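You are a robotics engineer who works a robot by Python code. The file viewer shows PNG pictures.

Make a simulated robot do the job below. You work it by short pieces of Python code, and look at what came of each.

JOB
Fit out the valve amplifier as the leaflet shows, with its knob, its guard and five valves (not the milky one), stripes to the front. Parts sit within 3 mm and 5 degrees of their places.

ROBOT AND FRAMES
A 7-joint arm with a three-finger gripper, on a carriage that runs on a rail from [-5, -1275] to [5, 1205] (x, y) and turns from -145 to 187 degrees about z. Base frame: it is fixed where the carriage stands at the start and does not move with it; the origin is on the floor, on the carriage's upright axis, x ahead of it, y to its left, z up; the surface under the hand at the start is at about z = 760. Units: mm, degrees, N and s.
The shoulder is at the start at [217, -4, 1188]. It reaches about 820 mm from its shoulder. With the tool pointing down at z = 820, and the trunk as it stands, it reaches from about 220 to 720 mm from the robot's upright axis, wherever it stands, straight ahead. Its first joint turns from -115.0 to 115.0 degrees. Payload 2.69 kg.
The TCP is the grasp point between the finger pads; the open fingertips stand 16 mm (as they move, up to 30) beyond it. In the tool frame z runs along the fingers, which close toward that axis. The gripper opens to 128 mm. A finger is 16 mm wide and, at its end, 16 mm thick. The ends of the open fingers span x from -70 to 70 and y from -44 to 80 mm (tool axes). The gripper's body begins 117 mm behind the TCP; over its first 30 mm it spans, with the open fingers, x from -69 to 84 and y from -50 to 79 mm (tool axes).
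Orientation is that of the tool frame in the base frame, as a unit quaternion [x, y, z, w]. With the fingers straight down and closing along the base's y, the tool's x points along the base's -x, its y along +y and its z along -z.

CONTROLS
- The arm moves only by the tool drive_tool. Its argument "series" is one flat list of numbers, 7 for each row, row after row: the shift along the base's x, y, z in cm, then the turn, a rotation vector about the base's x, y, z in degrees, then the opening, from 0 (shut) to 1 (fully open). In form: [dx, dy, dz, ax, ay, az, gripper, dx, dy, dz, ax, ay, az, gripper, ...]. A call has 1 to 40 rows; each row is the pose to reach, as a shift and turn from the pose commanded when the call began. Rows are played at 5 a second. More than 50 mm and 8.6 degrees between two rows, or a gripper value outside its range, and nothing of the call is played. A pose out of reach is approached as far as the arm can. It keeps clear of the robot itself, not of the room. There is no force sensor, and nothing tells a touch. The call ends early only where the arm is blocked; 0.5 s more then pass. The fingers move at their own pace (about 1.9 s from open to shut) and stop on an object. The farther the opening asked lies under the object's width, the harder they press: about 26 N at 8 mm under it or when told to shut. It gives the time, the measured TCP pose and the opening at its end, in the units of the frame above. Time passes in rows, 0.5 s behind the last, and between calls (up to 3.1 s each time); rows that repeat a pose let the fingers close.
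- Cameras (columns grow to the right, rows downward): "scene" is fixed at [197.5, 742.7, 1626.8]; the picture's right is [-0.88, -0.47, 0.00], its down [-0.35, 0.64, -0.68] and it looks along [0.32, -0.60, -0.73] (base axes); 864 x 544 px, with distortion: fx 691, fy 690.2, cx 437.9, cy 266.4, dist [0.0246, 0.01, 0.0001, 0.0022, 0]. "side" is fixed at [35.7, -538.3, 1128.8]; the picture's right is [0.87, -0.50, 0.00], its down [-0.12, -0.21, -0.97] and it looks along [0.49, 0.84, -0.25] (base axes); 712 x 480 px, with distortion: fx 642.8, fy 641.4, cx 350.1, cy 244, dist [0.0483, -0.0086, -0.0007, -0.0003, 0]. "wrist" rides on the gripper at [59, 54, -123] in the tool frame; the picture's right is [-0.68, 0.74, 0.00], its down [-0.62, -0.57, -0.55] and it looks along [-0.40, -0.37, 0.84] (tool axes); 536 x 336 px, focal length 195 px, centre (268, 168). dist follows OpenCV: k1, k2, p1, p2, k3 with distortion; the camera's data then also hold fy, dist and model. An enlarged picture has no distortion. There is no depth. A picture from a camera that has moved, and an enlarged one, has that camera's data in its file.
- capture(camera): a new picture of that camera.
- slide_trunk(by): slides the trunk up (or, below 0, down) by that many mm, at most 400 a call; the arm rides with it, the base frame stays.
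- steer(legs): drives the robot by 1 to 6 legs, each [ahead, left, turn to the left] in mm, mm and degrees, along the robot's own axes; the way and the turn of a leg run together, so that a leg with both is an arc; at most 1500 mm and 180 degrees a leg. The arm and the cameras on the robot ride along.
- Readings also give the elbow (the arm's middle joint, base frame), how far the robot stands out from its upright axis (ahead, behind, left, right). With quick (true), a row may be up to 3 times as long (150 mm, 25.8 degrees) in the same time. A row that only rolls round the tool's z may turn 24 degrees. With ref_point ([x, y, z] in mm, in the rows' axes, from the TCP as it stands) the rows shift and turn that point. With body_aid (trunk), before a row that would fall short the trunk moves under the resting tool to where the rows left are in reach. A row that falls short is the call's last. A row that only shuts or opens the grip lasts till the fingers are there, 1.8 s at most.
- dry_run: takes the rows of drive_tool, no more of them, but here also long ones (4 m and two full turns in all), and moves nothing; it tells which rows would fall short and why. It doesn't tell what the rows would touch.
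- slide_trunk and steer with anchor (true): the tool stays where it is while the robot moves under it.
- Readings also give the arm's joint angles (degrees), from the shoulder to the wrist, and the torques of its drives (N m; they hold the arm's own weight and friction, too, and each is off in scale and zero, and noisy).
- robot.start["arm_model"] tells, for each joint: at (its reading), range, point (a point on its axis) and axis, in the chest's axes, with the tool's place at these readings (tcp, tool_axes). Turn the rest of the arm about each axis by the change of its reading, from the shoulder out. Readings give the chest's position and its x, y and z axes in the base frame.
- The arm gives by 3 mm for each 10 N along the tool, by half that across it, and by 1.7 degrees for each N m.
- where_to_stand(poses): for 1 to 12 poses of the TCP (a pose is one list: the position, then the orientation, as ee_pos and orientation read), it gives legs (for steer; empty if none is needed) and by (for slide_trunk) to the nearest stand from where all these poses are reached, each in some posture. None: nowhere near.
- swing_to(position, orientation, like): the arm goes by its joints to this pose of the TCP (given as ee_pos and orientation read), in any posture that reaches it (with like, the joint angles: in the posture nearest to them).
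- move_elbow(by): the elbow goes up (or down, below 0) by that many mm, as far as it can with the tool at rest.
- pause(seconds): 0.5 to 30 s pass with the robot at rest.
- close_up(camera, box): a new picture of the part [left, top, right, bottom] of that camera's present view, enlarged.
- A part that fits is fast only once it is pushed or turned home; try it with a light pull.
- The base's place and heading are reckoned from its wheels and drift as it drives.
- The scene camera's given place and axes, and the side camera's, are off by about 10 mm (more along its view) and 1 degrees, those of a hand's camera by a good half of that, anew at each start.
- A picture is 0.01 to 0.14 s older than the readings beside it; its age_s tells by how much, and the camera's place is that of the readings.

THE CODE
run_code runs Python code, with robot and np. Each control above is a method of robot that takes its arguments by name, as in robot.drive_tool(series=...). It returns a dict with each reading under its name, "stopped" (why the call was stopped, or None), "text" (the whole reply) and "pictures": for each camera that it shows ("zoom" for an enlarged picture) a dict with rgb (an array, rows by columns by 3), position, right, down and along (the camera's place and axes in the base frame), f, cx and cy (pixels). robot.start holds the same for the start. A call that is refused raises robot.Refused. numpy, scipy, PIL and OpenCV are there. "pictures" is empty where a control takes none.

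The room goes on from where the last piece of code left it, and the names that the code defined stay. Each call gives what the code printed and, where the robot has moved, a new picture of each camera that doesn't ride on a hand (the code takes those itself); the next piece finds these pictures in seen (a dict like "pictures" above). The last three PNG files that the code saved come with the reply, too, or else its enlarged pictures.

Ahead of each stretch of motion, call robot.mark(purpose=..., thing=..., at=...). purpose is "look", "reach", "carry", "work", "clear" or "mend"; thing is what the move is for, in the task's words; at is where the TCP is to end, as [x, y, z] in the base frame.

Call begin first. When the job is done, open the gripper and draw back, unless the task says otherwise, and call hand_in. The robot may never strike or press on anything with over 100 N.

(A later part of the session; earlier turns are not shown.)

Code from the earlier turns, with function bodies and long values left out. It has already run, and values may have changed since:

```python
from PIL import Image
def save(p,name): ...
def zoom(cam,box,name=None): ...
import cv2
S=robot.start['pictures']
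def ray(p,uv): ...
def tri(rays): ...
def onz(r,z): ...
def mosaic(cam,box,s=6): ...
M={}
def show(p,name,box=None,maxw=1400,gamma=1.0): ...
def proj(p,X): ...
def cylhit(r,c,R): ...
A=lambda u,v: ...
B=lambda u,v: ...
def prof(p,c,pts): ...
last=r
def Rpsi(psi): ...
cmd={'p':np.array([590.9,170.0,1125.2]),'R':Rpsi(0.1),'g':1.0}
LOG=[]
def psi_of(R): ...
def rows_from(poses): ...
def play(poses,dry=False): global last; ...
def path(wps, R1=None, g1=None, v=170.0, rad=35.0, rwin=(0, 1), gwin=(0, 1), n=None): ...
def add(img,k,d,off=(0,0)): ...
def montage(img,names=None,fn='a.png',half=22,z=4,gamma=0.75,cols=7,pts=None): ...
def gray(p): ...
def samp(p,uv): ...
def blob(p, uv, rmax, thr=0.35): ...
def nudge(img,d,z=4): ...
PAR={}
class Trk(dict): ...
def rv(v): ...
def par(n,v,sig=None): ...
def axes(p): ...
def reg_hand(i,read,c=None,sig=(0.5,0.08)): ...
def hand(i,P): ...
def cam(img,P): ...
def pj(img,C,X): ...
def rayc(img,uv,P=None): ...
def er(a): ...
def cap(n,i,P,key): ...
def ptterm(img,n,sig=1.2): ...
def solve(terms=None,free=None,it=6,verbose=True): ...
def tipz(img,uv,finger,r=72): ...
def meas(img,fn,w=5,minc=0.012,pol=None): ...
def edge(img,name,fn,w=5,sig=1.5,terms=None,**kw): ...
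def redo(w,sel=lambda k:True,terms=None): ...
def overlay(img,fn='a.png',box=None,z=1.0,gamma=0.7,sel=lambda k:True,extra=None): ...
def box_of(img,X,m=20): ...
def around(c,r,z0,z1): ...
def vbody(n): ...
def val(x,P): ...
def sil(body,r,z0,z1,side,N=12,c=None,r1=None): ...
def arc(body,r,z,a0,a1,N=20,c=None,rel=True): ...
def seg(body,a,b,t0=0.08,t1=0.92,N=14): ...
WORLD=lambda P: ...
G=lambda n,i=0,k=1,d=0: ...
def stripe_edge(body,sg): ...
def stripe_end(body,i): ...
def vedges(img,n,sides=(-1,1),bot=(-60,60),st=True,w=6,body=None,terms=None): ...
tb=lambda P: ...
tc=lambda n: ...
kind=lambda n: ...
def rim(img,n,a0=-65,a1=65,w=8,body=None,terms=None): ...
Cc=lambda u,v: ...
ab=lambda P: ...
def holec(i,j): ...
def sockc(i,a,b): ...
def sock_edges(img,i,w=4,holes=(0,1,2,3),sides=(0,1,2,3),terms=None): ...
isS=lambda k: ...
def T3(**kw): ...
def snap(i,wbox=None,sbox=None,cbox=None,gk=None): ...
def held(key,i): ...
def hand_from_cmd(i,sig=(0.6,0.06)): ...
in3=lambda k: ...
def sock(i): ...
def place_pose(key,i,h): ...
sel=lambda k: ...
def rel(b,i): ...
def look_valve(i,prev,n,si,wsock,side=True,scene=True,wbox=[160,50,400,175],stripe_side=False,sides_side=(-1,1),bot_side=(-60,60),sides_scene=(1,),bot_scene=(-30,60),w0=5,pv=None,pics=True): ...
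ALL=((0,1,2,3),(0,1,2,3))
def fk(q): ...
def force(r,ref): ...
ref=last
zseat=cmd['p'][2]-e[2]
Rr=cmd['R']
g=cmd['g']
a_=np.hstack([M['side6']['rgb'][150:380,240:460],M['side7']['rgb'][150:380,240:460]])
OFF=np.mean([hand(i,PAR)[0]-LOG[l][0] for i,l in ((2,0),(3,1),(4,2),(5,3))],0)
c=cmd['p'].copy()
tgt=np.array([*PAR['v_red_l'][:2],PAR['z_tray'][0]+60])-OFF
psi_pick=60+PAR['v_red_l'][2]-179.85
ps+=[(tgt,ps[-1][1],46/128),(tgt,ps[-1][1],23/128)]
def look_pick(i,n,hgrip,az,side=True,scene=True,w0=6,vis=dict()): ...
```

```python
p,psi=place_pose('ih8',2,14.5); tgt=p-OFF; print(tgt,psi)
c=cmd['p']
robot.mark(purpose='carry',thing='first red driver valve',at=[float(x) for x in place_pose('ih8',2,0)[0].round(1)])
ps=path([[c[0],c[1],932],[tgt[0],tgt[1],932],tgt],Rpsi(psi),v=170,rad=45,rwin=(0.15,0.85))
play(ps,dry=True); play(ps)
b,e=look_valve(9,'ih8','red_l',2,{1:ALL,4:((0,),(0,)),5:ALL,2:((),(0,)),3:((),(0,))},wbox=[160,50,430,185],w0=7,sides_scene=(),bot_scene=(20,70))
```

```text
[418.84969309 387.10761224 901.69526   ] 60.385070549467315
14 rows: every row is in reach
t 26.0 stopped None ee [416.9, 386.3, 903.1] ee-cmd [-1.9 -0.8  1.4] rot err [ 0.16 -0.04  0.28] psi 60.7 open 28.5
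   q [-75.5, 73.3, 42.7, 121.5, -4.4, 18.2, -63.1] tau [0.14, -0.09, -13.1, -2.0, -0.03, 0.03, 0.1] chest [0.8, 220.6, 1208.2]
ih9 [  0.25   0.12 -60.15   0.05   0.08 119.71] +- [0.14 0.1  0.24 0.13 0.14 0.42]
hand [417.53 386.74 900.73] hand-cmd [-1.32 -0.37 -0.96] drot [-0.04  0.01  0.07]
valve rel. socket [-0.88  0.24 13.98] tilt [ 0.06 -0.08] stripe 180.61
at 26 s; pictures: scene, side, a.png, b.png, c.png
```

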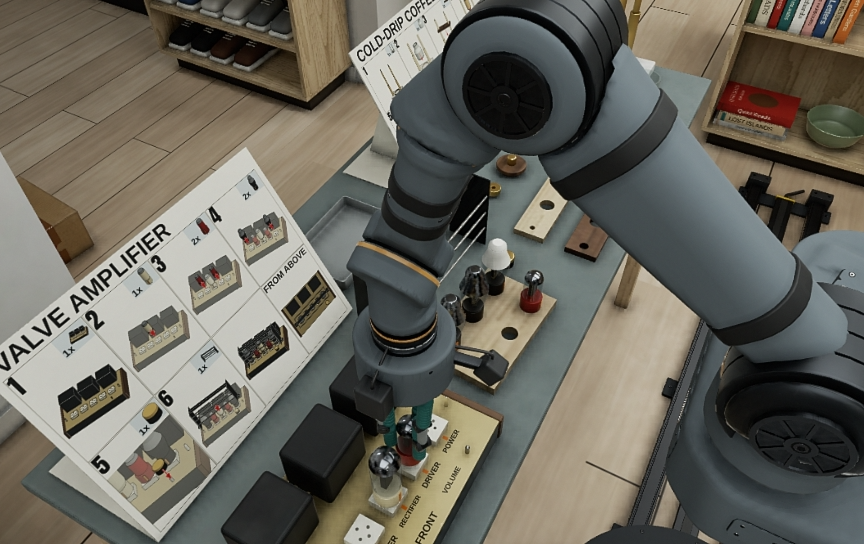

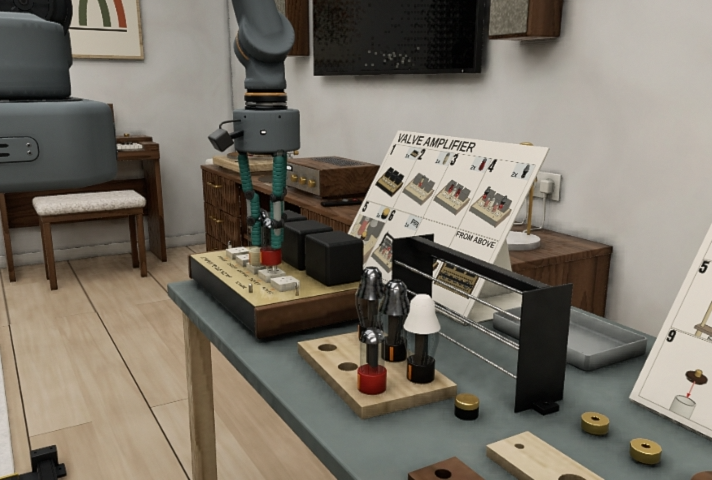

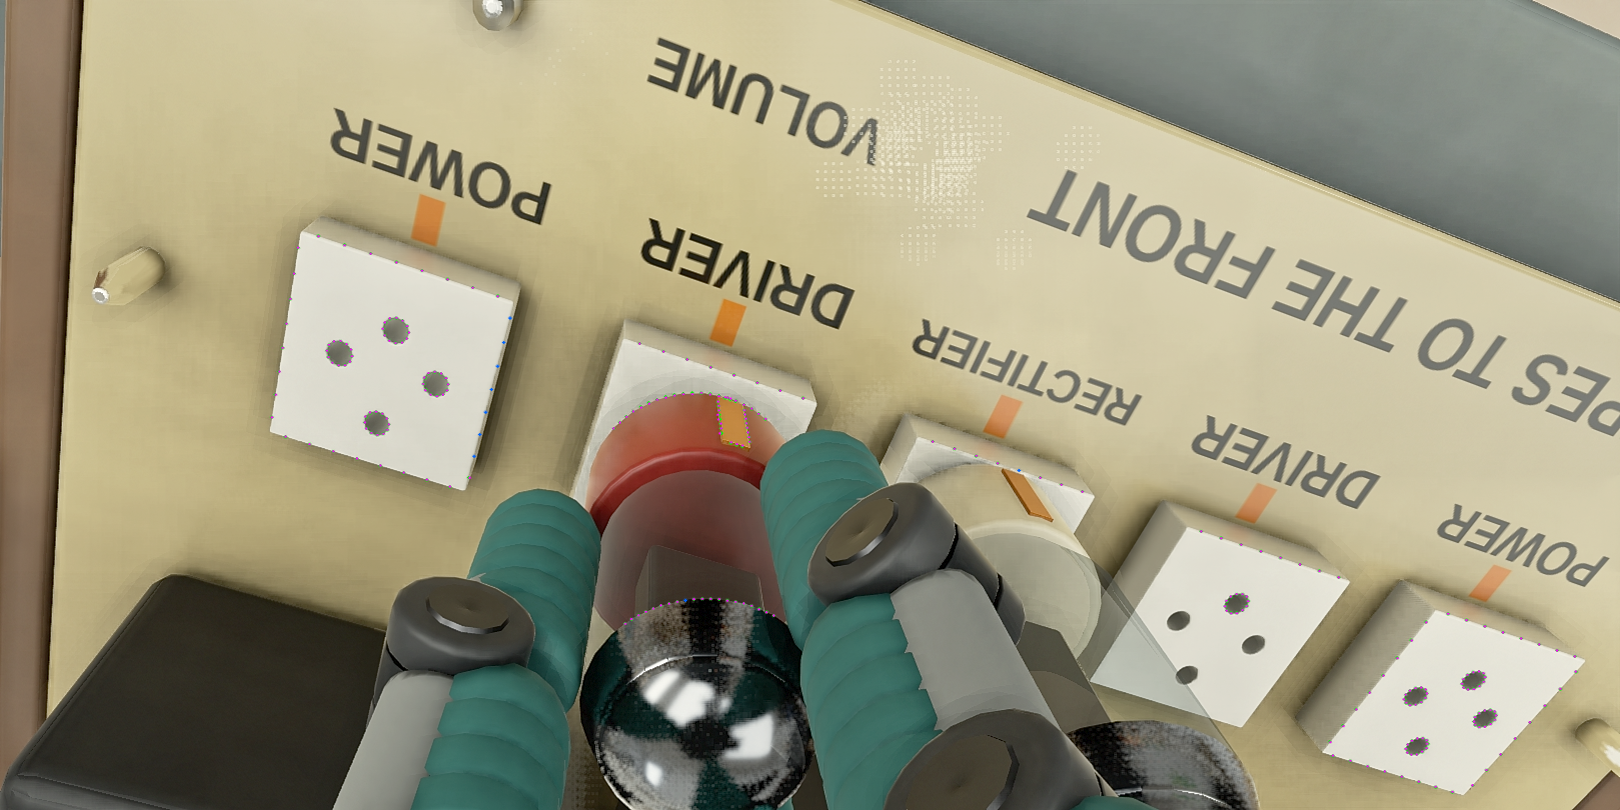

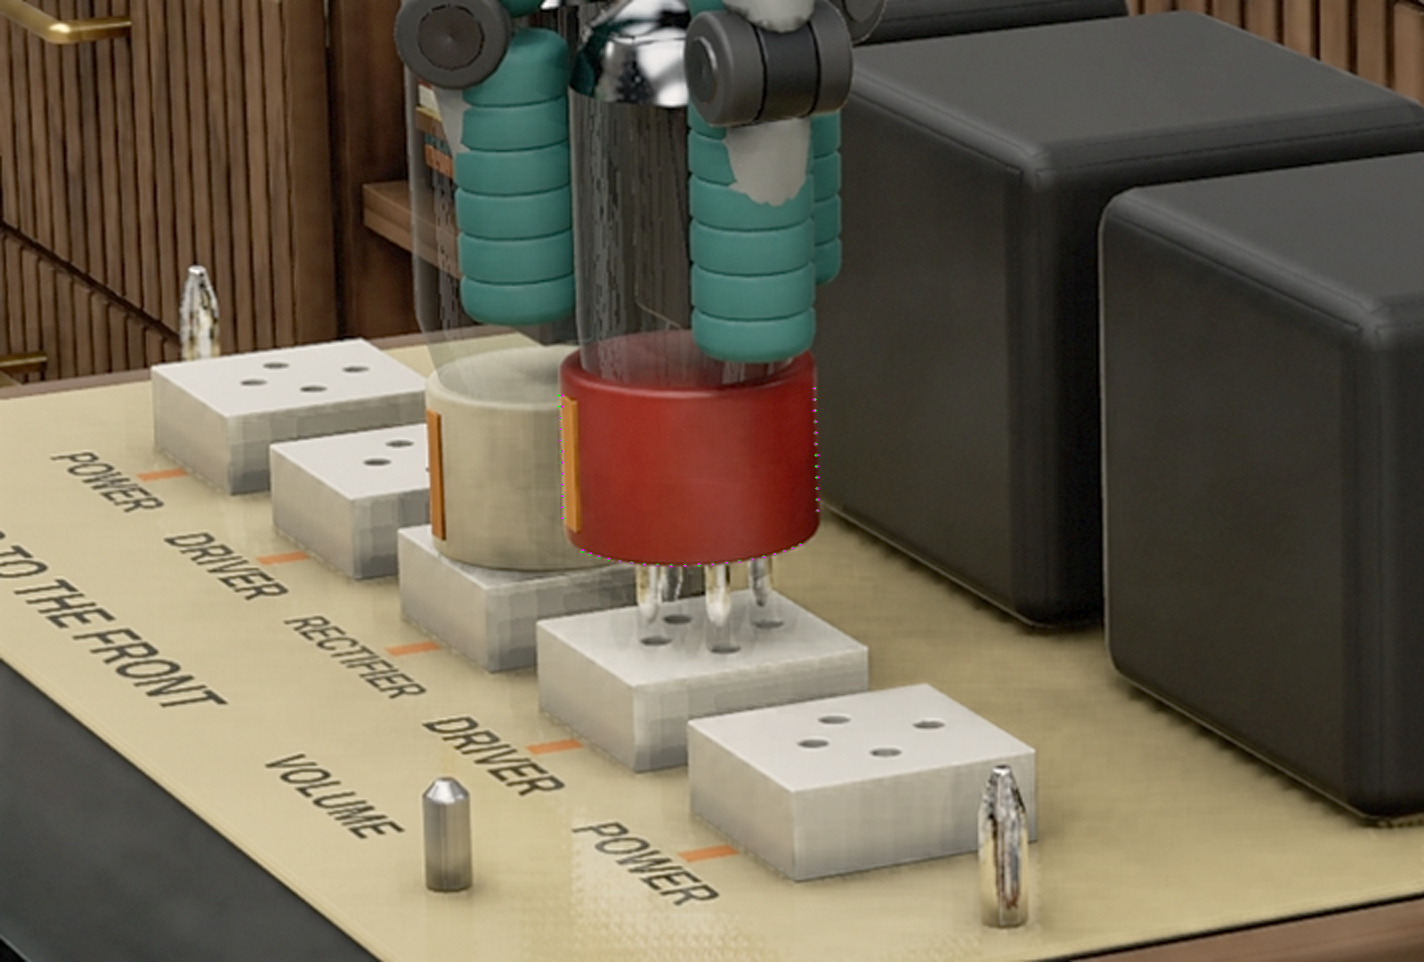

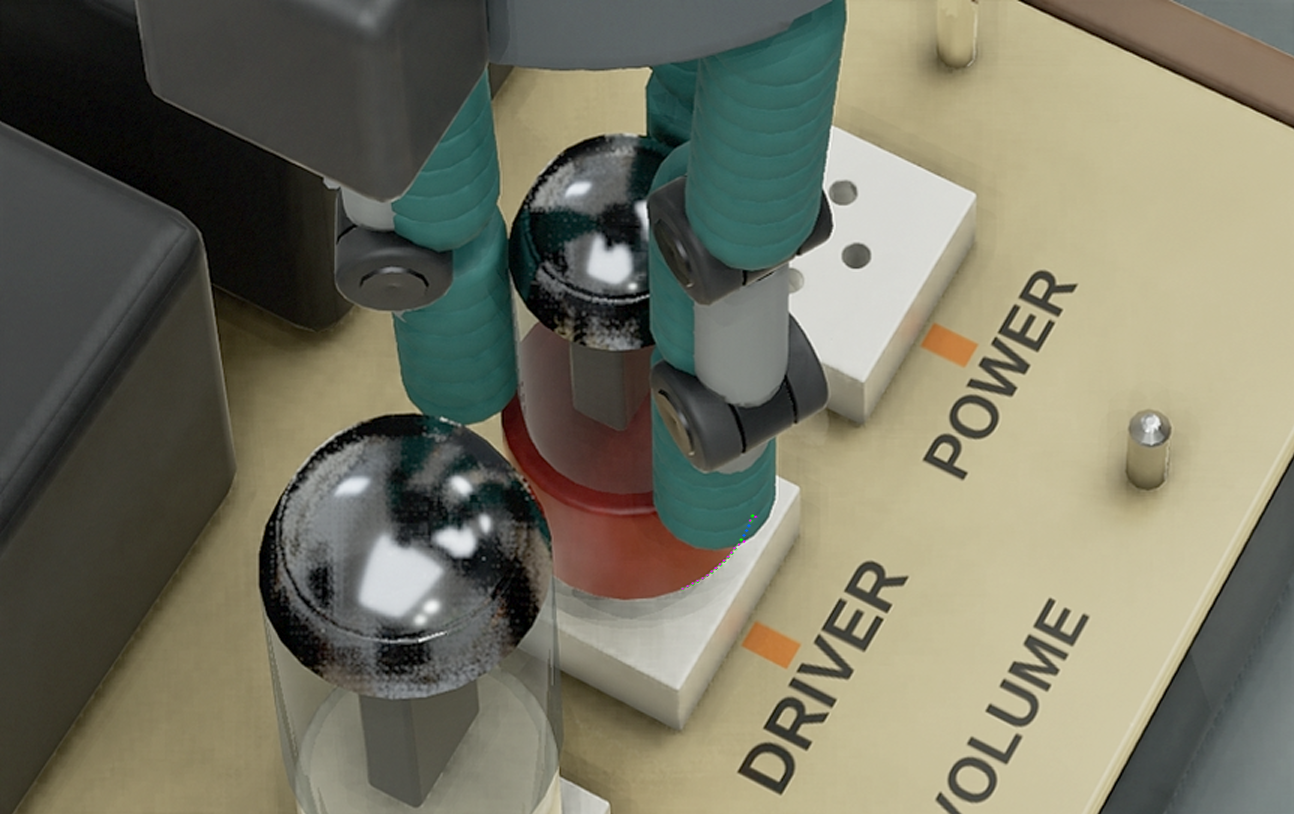

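```python
def press(name,e,dxy,dpsi,si,hs=(12.3,10,7,4,1,-2,-4,-5)):
    global ref,zseat,cxy
    ref=last; at=[float(x) for x in (cmd['p']+OFF-e).round(1)]
    robot.mark(purpose='work',thing='press the %s home'%name,at=at)
    cxy=cmd['p'][:2]+dxy; zseat=cmd['p'][2]-e[2]; Rr=Rpsi(psi_of(cmd['R'])+dpsi); g=cmd['g']
    play([(np.r_[cxy,zseat+h],Rr,g) for h in hs]); F=force(last,ref)
    print('hand over seat',round(last['ee_pos'][2]-(zseat+OFF[2]),1))
    return F,last['ee_pos'][2]-(zseat+OFF[2])
def pull(name,hs=(-2,0.3,1.3)):
    robot.mark(purpose='work',thing='light pull on the %s'%name,at=[float(x) for x in (np.r_[cxy,zseat+hs[-1]]+OFF).round(1)])
    play([(np.r_[cxy,zseat+h],cmd['R'],cmd['g']) for h in hs]); return force(last,ref)
F,h=press('first red driver valve',e,[0.5,-0.3],-0.5,2)
if h<1.5:
    pull('first red driver valve')
b,e=look_valve(10,'ih9','red_l',2,{1:ALL,4:((0,),(0,)),5:ALL,2:((),(0,))},wbox=[160,50,430,185],w0=7,sides_scene=(),bot_scene=(-10,50),pv=np.array(last['ee_pos'])+[0,0.5,0])
```

```text
t 27.6 stopped None ee [418.1, 385.7, 886.8] ee-cmd [-1.2 -1.1  4.1] rot err [ 0.21 -0.14  0.02] psi 59.9 open 28.5
   q [-75.5, 73.4, 45.5, 120.7, -3.7, 15.8, -61.9] tau [0.31, 0.12, -8.58, -1.67, -0.09, -0.46, 0.05] chest [-1.0, 220.8, 1208.6]
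force on the hand about [-2.1 -0.  16.2] N
hand over seat -0.4
t 28.3 stopped None ee [418.1, 385.8, 886.8] ee-cmd [-1.2 -1.  -2.2] rot err [-0.04 -0.16 -0.14] psi 59.7 open 28.5
   q [-75.5, 73.4, 45.3, 120.9, -4.0, 15.7, -61.5] tau [0.04, -0.16, -14.65, -2.2, -0.01, 0.0, 0.11] chest [0.8, 221.8, 1207.5]
force on the hand about [ 0.4 -0.1 -5.2] N
ih10 [  0.32   0.4  -60.33   0.63   0.05 119.51] +- [0.13 0.09 0.22 0.13 0.14 0.39]
hand [418.44 386.32 886.78] hand-cmd [-0.91 -0.49 -2.24] drot [0.   0.   0.15]
valve rel. socket [-0.03 -0.15 -0.16] tilt [ 0.42 -0.23] stripe 179.57
at 28 s; pictures: scene, side, a.png, b.png, c.png
```

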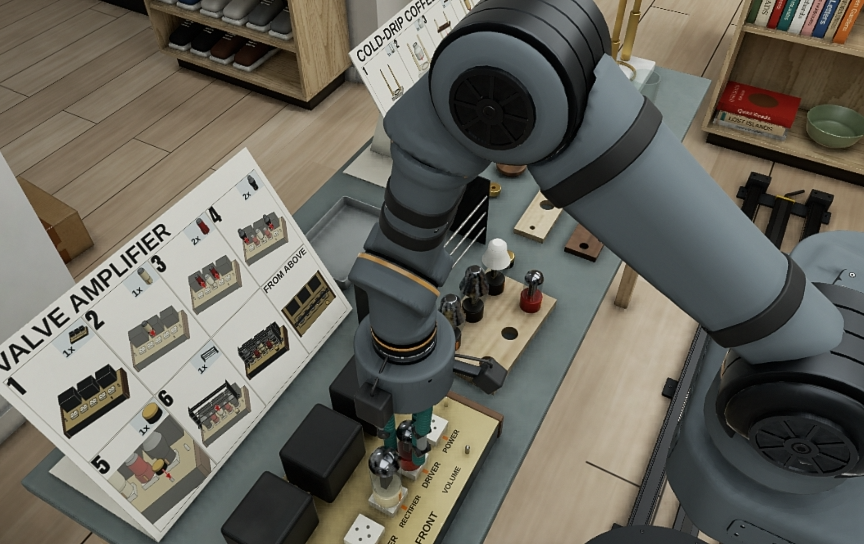

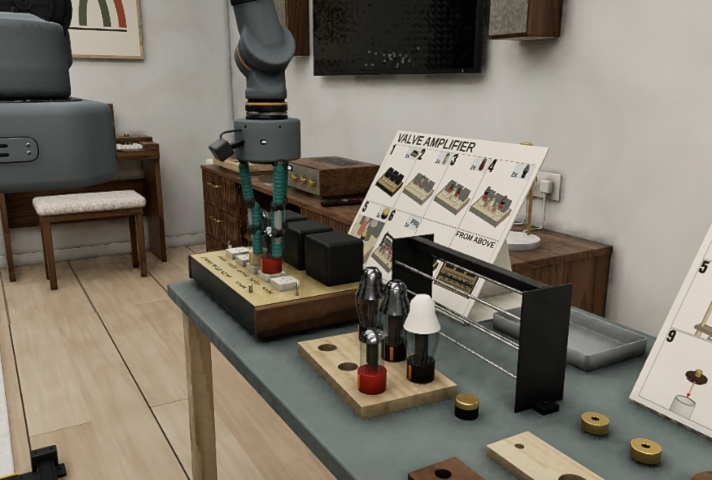

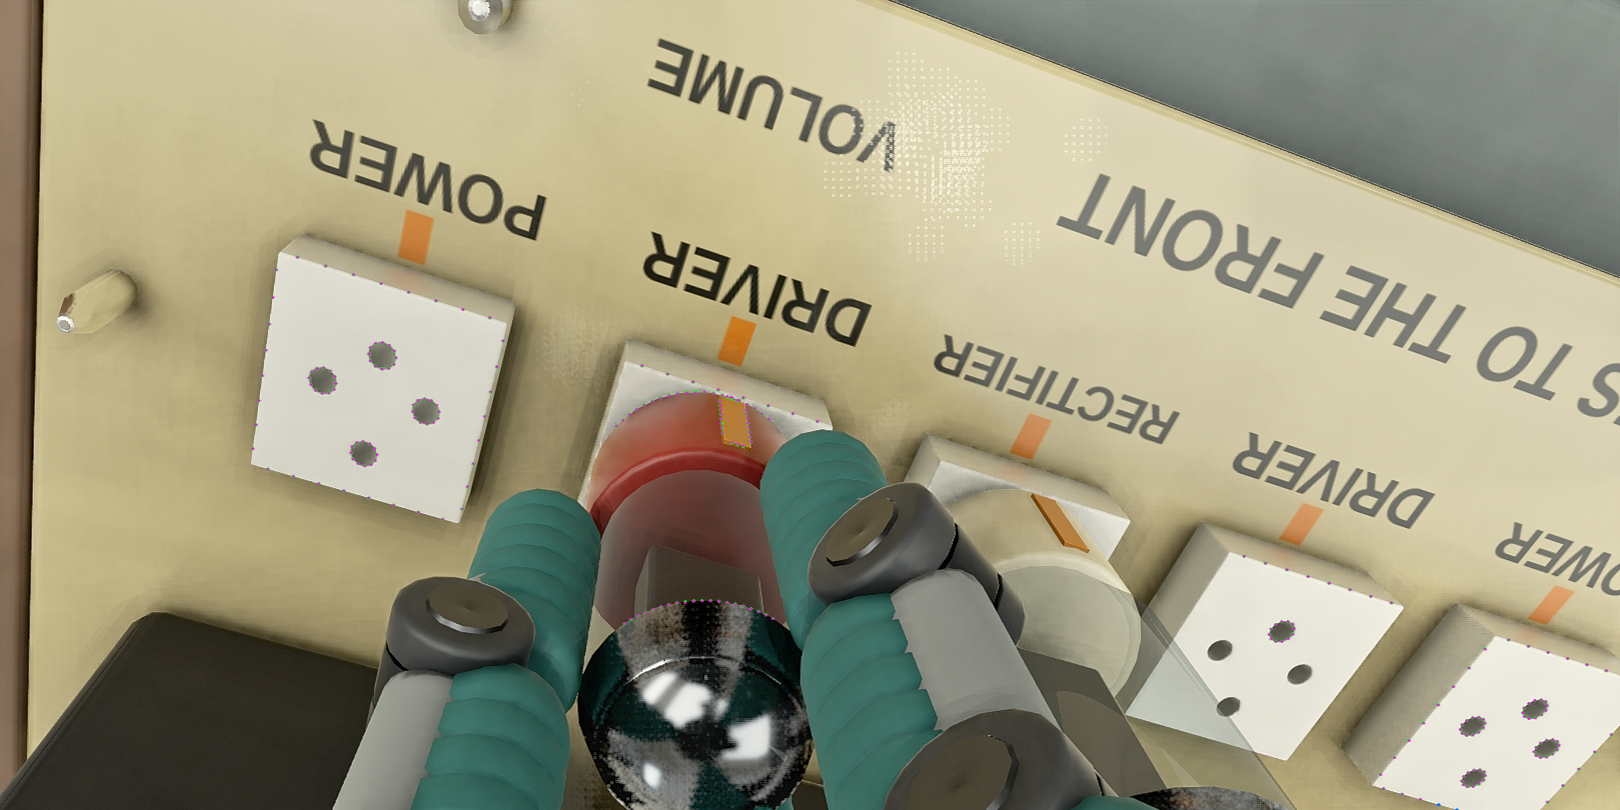

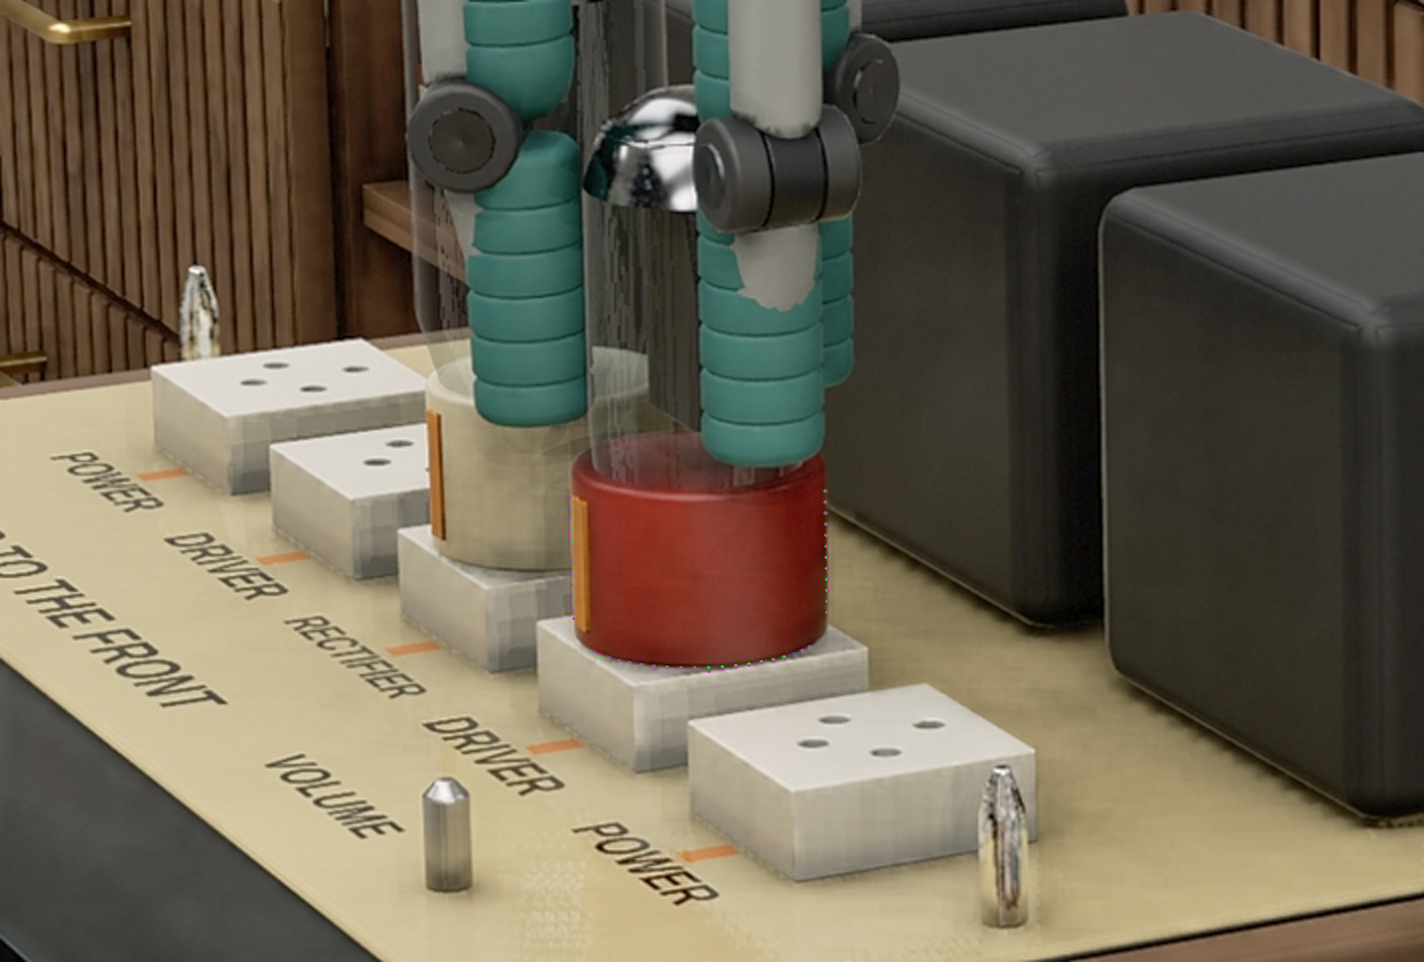

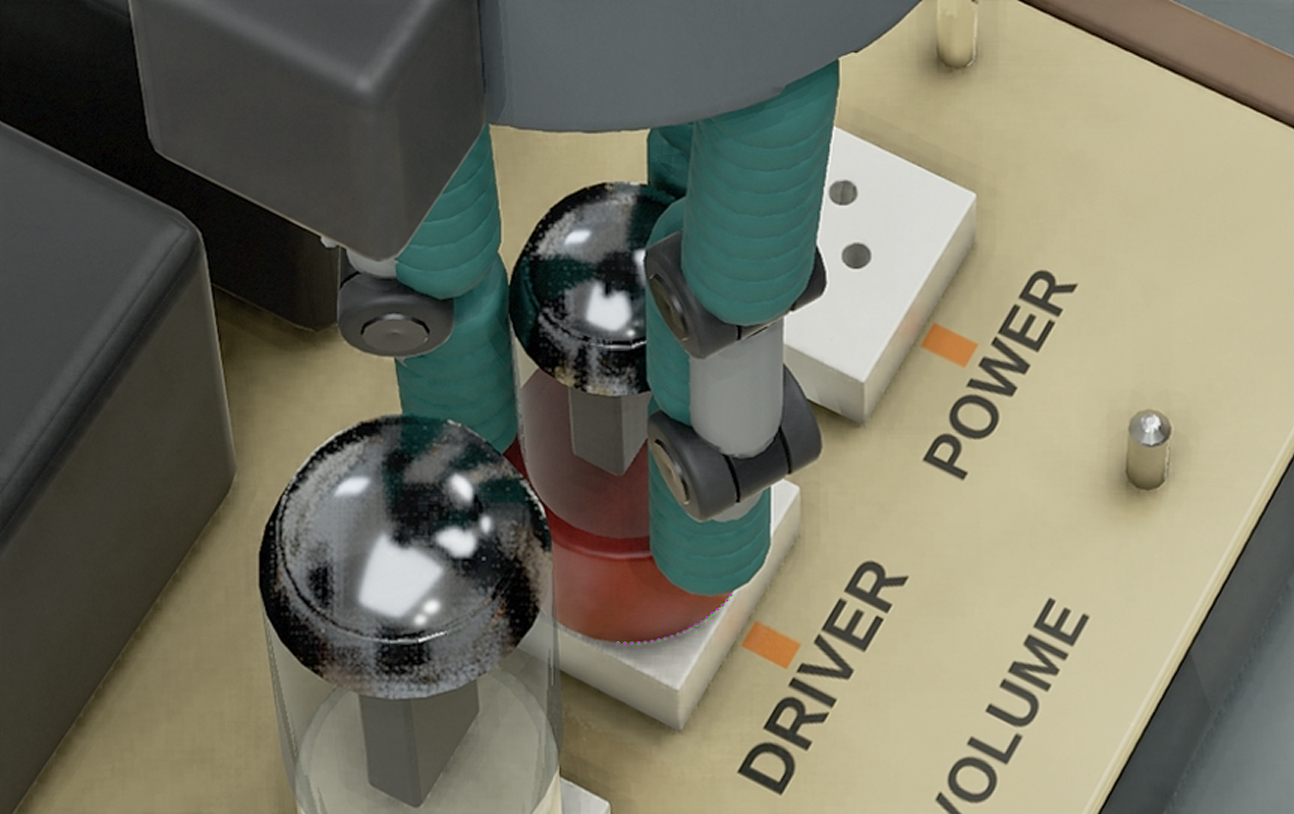

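```python
OFF=np.array([-0.7,-0.45,-0.7])
def release(name,op,z):
    c=cmd['p'].copy()
    robot.mark(purpose='clear',thing=name,at=[float(c[0]),float(c[1]),float(z)])
    ps=[(c,cmd['R'],op/128)]; cmd['g']=op/128
    ps+=path([[c[0],c[1],z]],v=150); play(ps)
release('first red driver valve',43,956)
tgt=np.array([*PAR['v_red_r'][:2],PAR['z_tray'][0]+60])-np.array([-0.3,-0.8,-0.9])
psi_pick=-6+175.1-179.85
robot.mark(purpose='reach',thing='second red driver valve',at=[float(x) for x in (tgt+OFF).round(1)])
ps=path([[tgt[0],tgt[1],945],tgt],Rpsi(psi_pick),v=190,rad=45,rwin=(0.05,0.72))
ps+=[(tgt,ps[-1][1],43/128),(tgt,ps[-1][1],23/128)]
play(ps,dry=True)
d=robot.dry_run(series=rows_from(ps))['text']
if 'every row' in d:
    play(ps); b=look_pick(11,'red_r',60,179.85+6)
```

```text
t 30.2 stopped None ee [418.9, 385.4, 954.3] ee-cmd [-0.4 -1.4 -1.7] rot err [-0.1  -0.06 -0.04] psi 59.8 open 42.3
   q [-73.0, 70.5, 32.3, 123.2, -7.3, 28.2, -64.3] tau [0.46, -0.4, -11.69, -3.07, 0.01, 0.1, 0.01] chest [0.7, 221.6, 1207.7]
22 rows: every row is in reach
t 35.2 stopped None ee [397.2, 45.3, 835.5] ee-cmd [-0.6 -1.2 -0.3] rot err [ 0.12  0.1  -0.16] psi -10.9 open 28.4
   q [-39.3, 91.5, 56.6, 109.4, -3.7, 16.4, -45.7] tau [0.02, 0.13, -14.47, -1.98, 0.08, 0.03, -0.01] chest [0.8, 220.9, 1205.3]
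ih11 [ -0.28  -0.08 -60.19  -0.22  -0.03 188.79] +- [0.18 0.22 0.78 0.17 0.17 0.67]
at 35 s; pictures: scene, side, a.png, b.png, c.png
```

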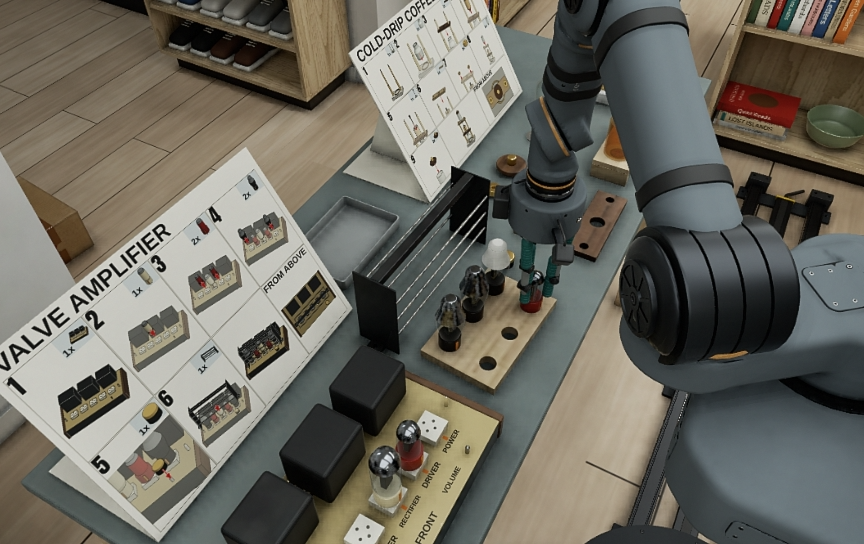

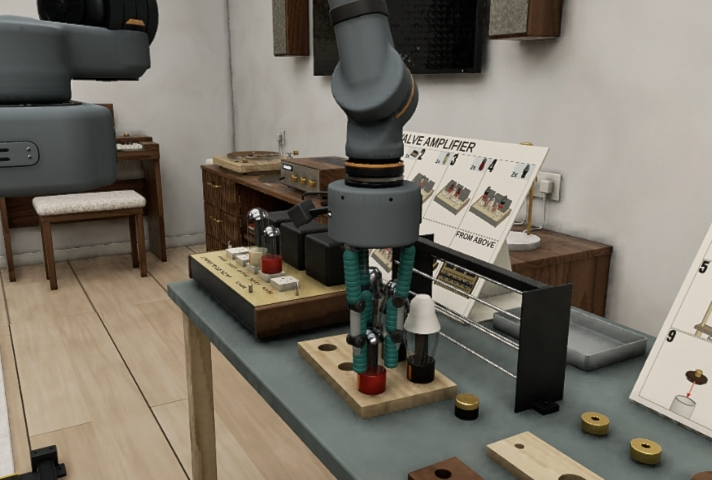

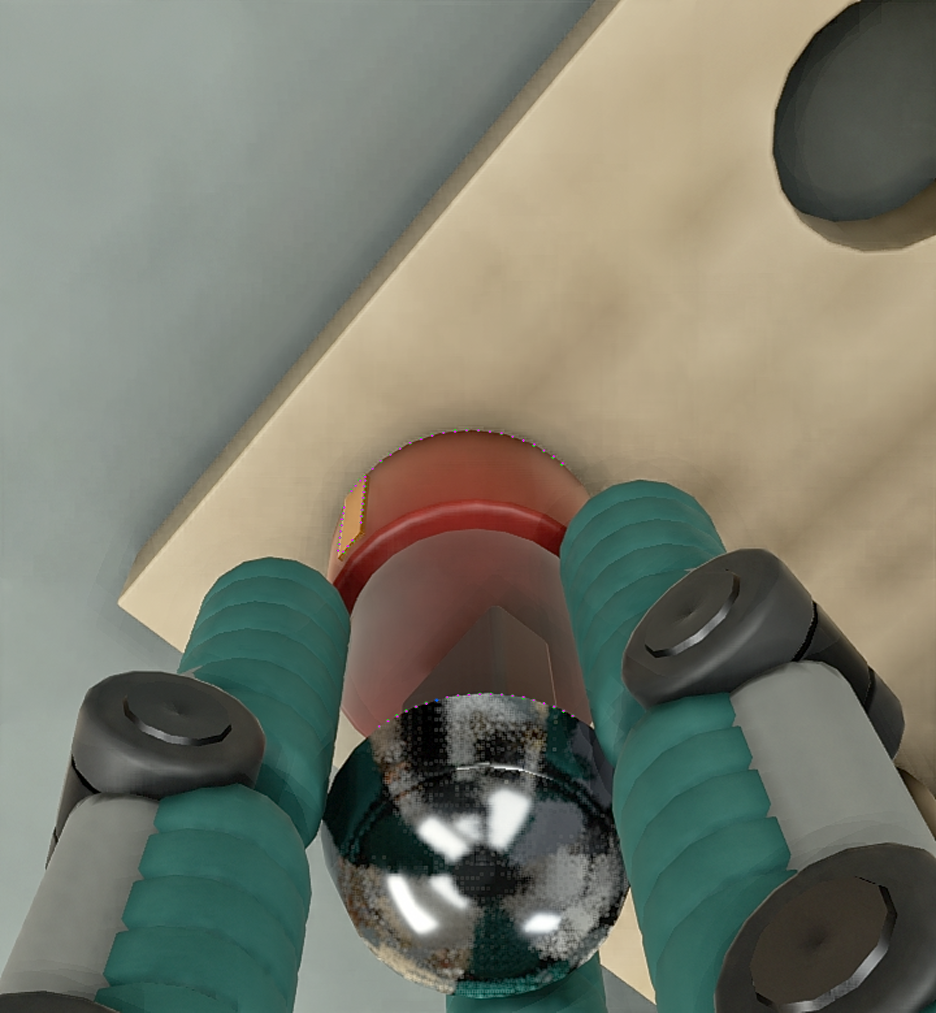

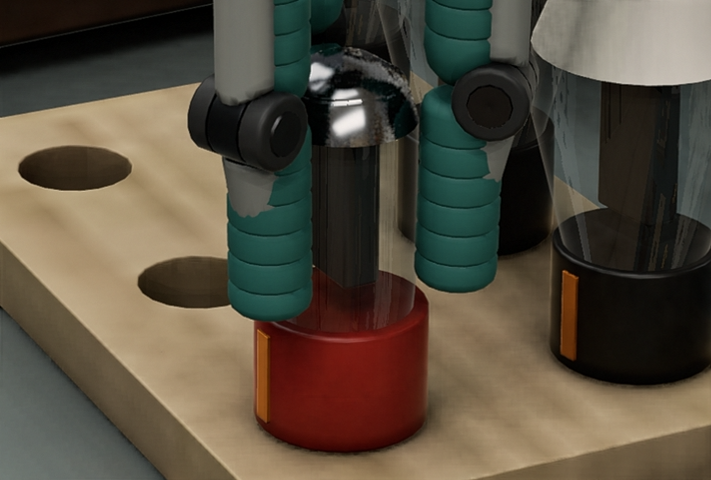

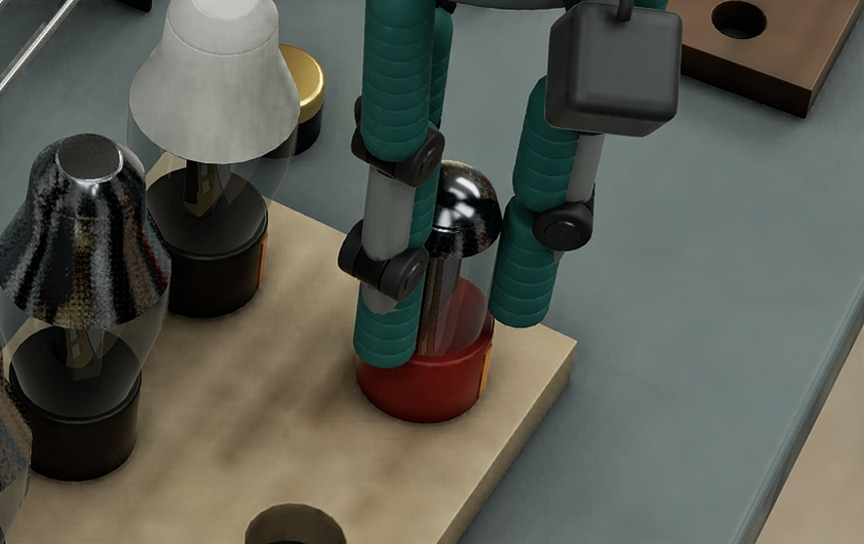

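```python
vedges('side11','red_r',body=b,sides=(1,),w=5); rim('side11','red_r',-20,60,body=b,w=5)
vedges('scene11','red_r',body=b,sides=(),bot=(-60,50),st=False,w=5)
sel=lambda k:k[0][-2:]=='11'
for w in (4,2.5): SD=solve(free=('ih11','h11')); redo(w,sel)
print(PAR['ih11'].round(2),SD['ih11'].round(2),hand(11,PAR)[0]-cmd['p'],PAR['h11'])
def stripe_view(img,b,az=0,half=45,z=5):
    p,R=b(PAR); R=R@rv([0,0,az]); c=p+R@np.array([17.3,0,12]); u=pj(img,cam(img,PAR),c)[0]
    X=np.array([[r,s*2.1,h] for r in (17.5,) for s in(-1,1) for h in np.linspace(3.2,21.7,5)])@R.T+p
    return overlay(img,None,[u[0]-half*.6,u[1]-half*1.3,int(u[0]-half*.6)+int(half*1.2),int(u[1]-half*1.3)+int(half*2.6)],z,sel=lambda k:False,extra=X)
d0=185.85-PAR['ih11'][5]
ims=[stripe_view(i,b,a) for i in ('wrist11','side11','scene11') for a in (d0,d0+3)]
Image.fromarray(np.hstack(ims)).save('a.png')
```

```text
[ -0.29  -0.12 -60.26  -0.23   0.   188.59] [0.13 0.17 0.5  0.14 0.14 0.48] [-0.57584056 -1.19518849 -0.597004  ] [ 0.08250775 -0.35362326 -0.07398942  0.00316841 -0.00894593 -0.00366326]
at 35 s; pictures: a.png
```

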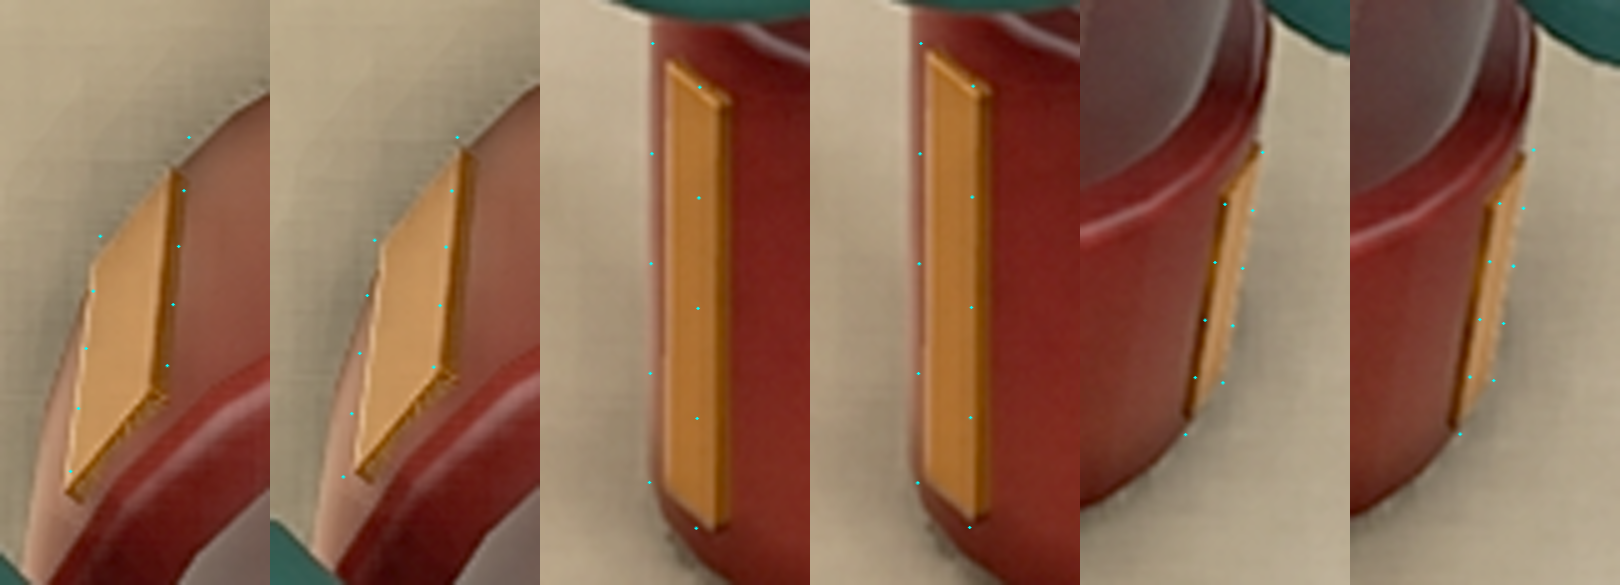

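```python
OFF=np.array([-1.0,-0.4,-0.6])
p,psi=place_pose('ih11',4,14.5); tgt=p-OFF; print(tgt,psi)
c=cmd['p']
robot.mark(purpose='carry',thing='second red driver valve',at=[float(x) for x in place_pose('ih11',4,0)[0].round(1)])
ps=path([[c[0],c[1],925],[412,330,1008],[tgt[0],tgt[1],1010],tgt],Rpsi(psi),v=210,rad=40,rwin=(0.15,0.7))
for p_,R_,g_ in ps: print(p_.round(0),end=' ')
d=robot.dry_run(series=rows_from(ps))['text']; print(d)
if 'every row' in d:
    play(ps)
    b,e=look_valve(12,'ih11','red_r',4,{5:ALL,4:((),(0,)),3:((),(0,)),2:((),(0,)),1:((),(0,))},wbox=[160,40,400,200],w0=7,sides_side=(-1,),bot_side=(-70,-10),sides_scene=(-1,1),bot_scene=(-60,60))
```

```text
[420.04115874 491.59547233 901.96846307] -8.747991480014434
[398.  47. 839.] [398.  47. 849.] [398.  47. 865.] [398.  47. 886.] [398.  52. 911.] [399.  73. 932.] [401. 105. 942.] [402. 139. 952.] [404. 176. 963.] [406. 214. 974.] [408. 253. 985.] [410. 292. 997.] [ 412.  332. 1005.] [ 414.  371. 1009.] [ 416.  409. 1009.] [ 418.  445. 1009.] [ 419.  477. 1003.] [420. 491. 978.] [420. 492. 952.] [420. 492. 931.] [420. 492. 915.] [420. 492. 905.] [420. 492. 902.] every row is in reach
t 40.2 stopped None ee [419.7, 491.3, 902.0] ee-cmd [-0.3 -0.3  0. ] rot err [0.13 0.22 0.03] psi -8.7 open 28.4
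   q [-82.2, 63.7, 46.0, 110.3, -6.7, 27.6, 20.2] tau [-0.29, 0.11, -14.08, -3.08, 0.08, -0.11, 0.02] chest [1.0, 221.2, 1206.0]
ih12 [ -0.25  -0.07 -60.23  -0.25  -0.   188.86] +- [0.1  0.14 0.36 0.15 0.13 0.56]
hand [419.21 491.96 901.4 ] hand-cmd [-0.84  0.37 -0.57] drot [ 0.01 -0.02 -0.03]
valve rel. socket [-0.01  0.96 14.56] tilt [0.23 0.1 ] stripe 180.28
at 40 s; pictures: scene, side, a.png, b.png, c.png
```

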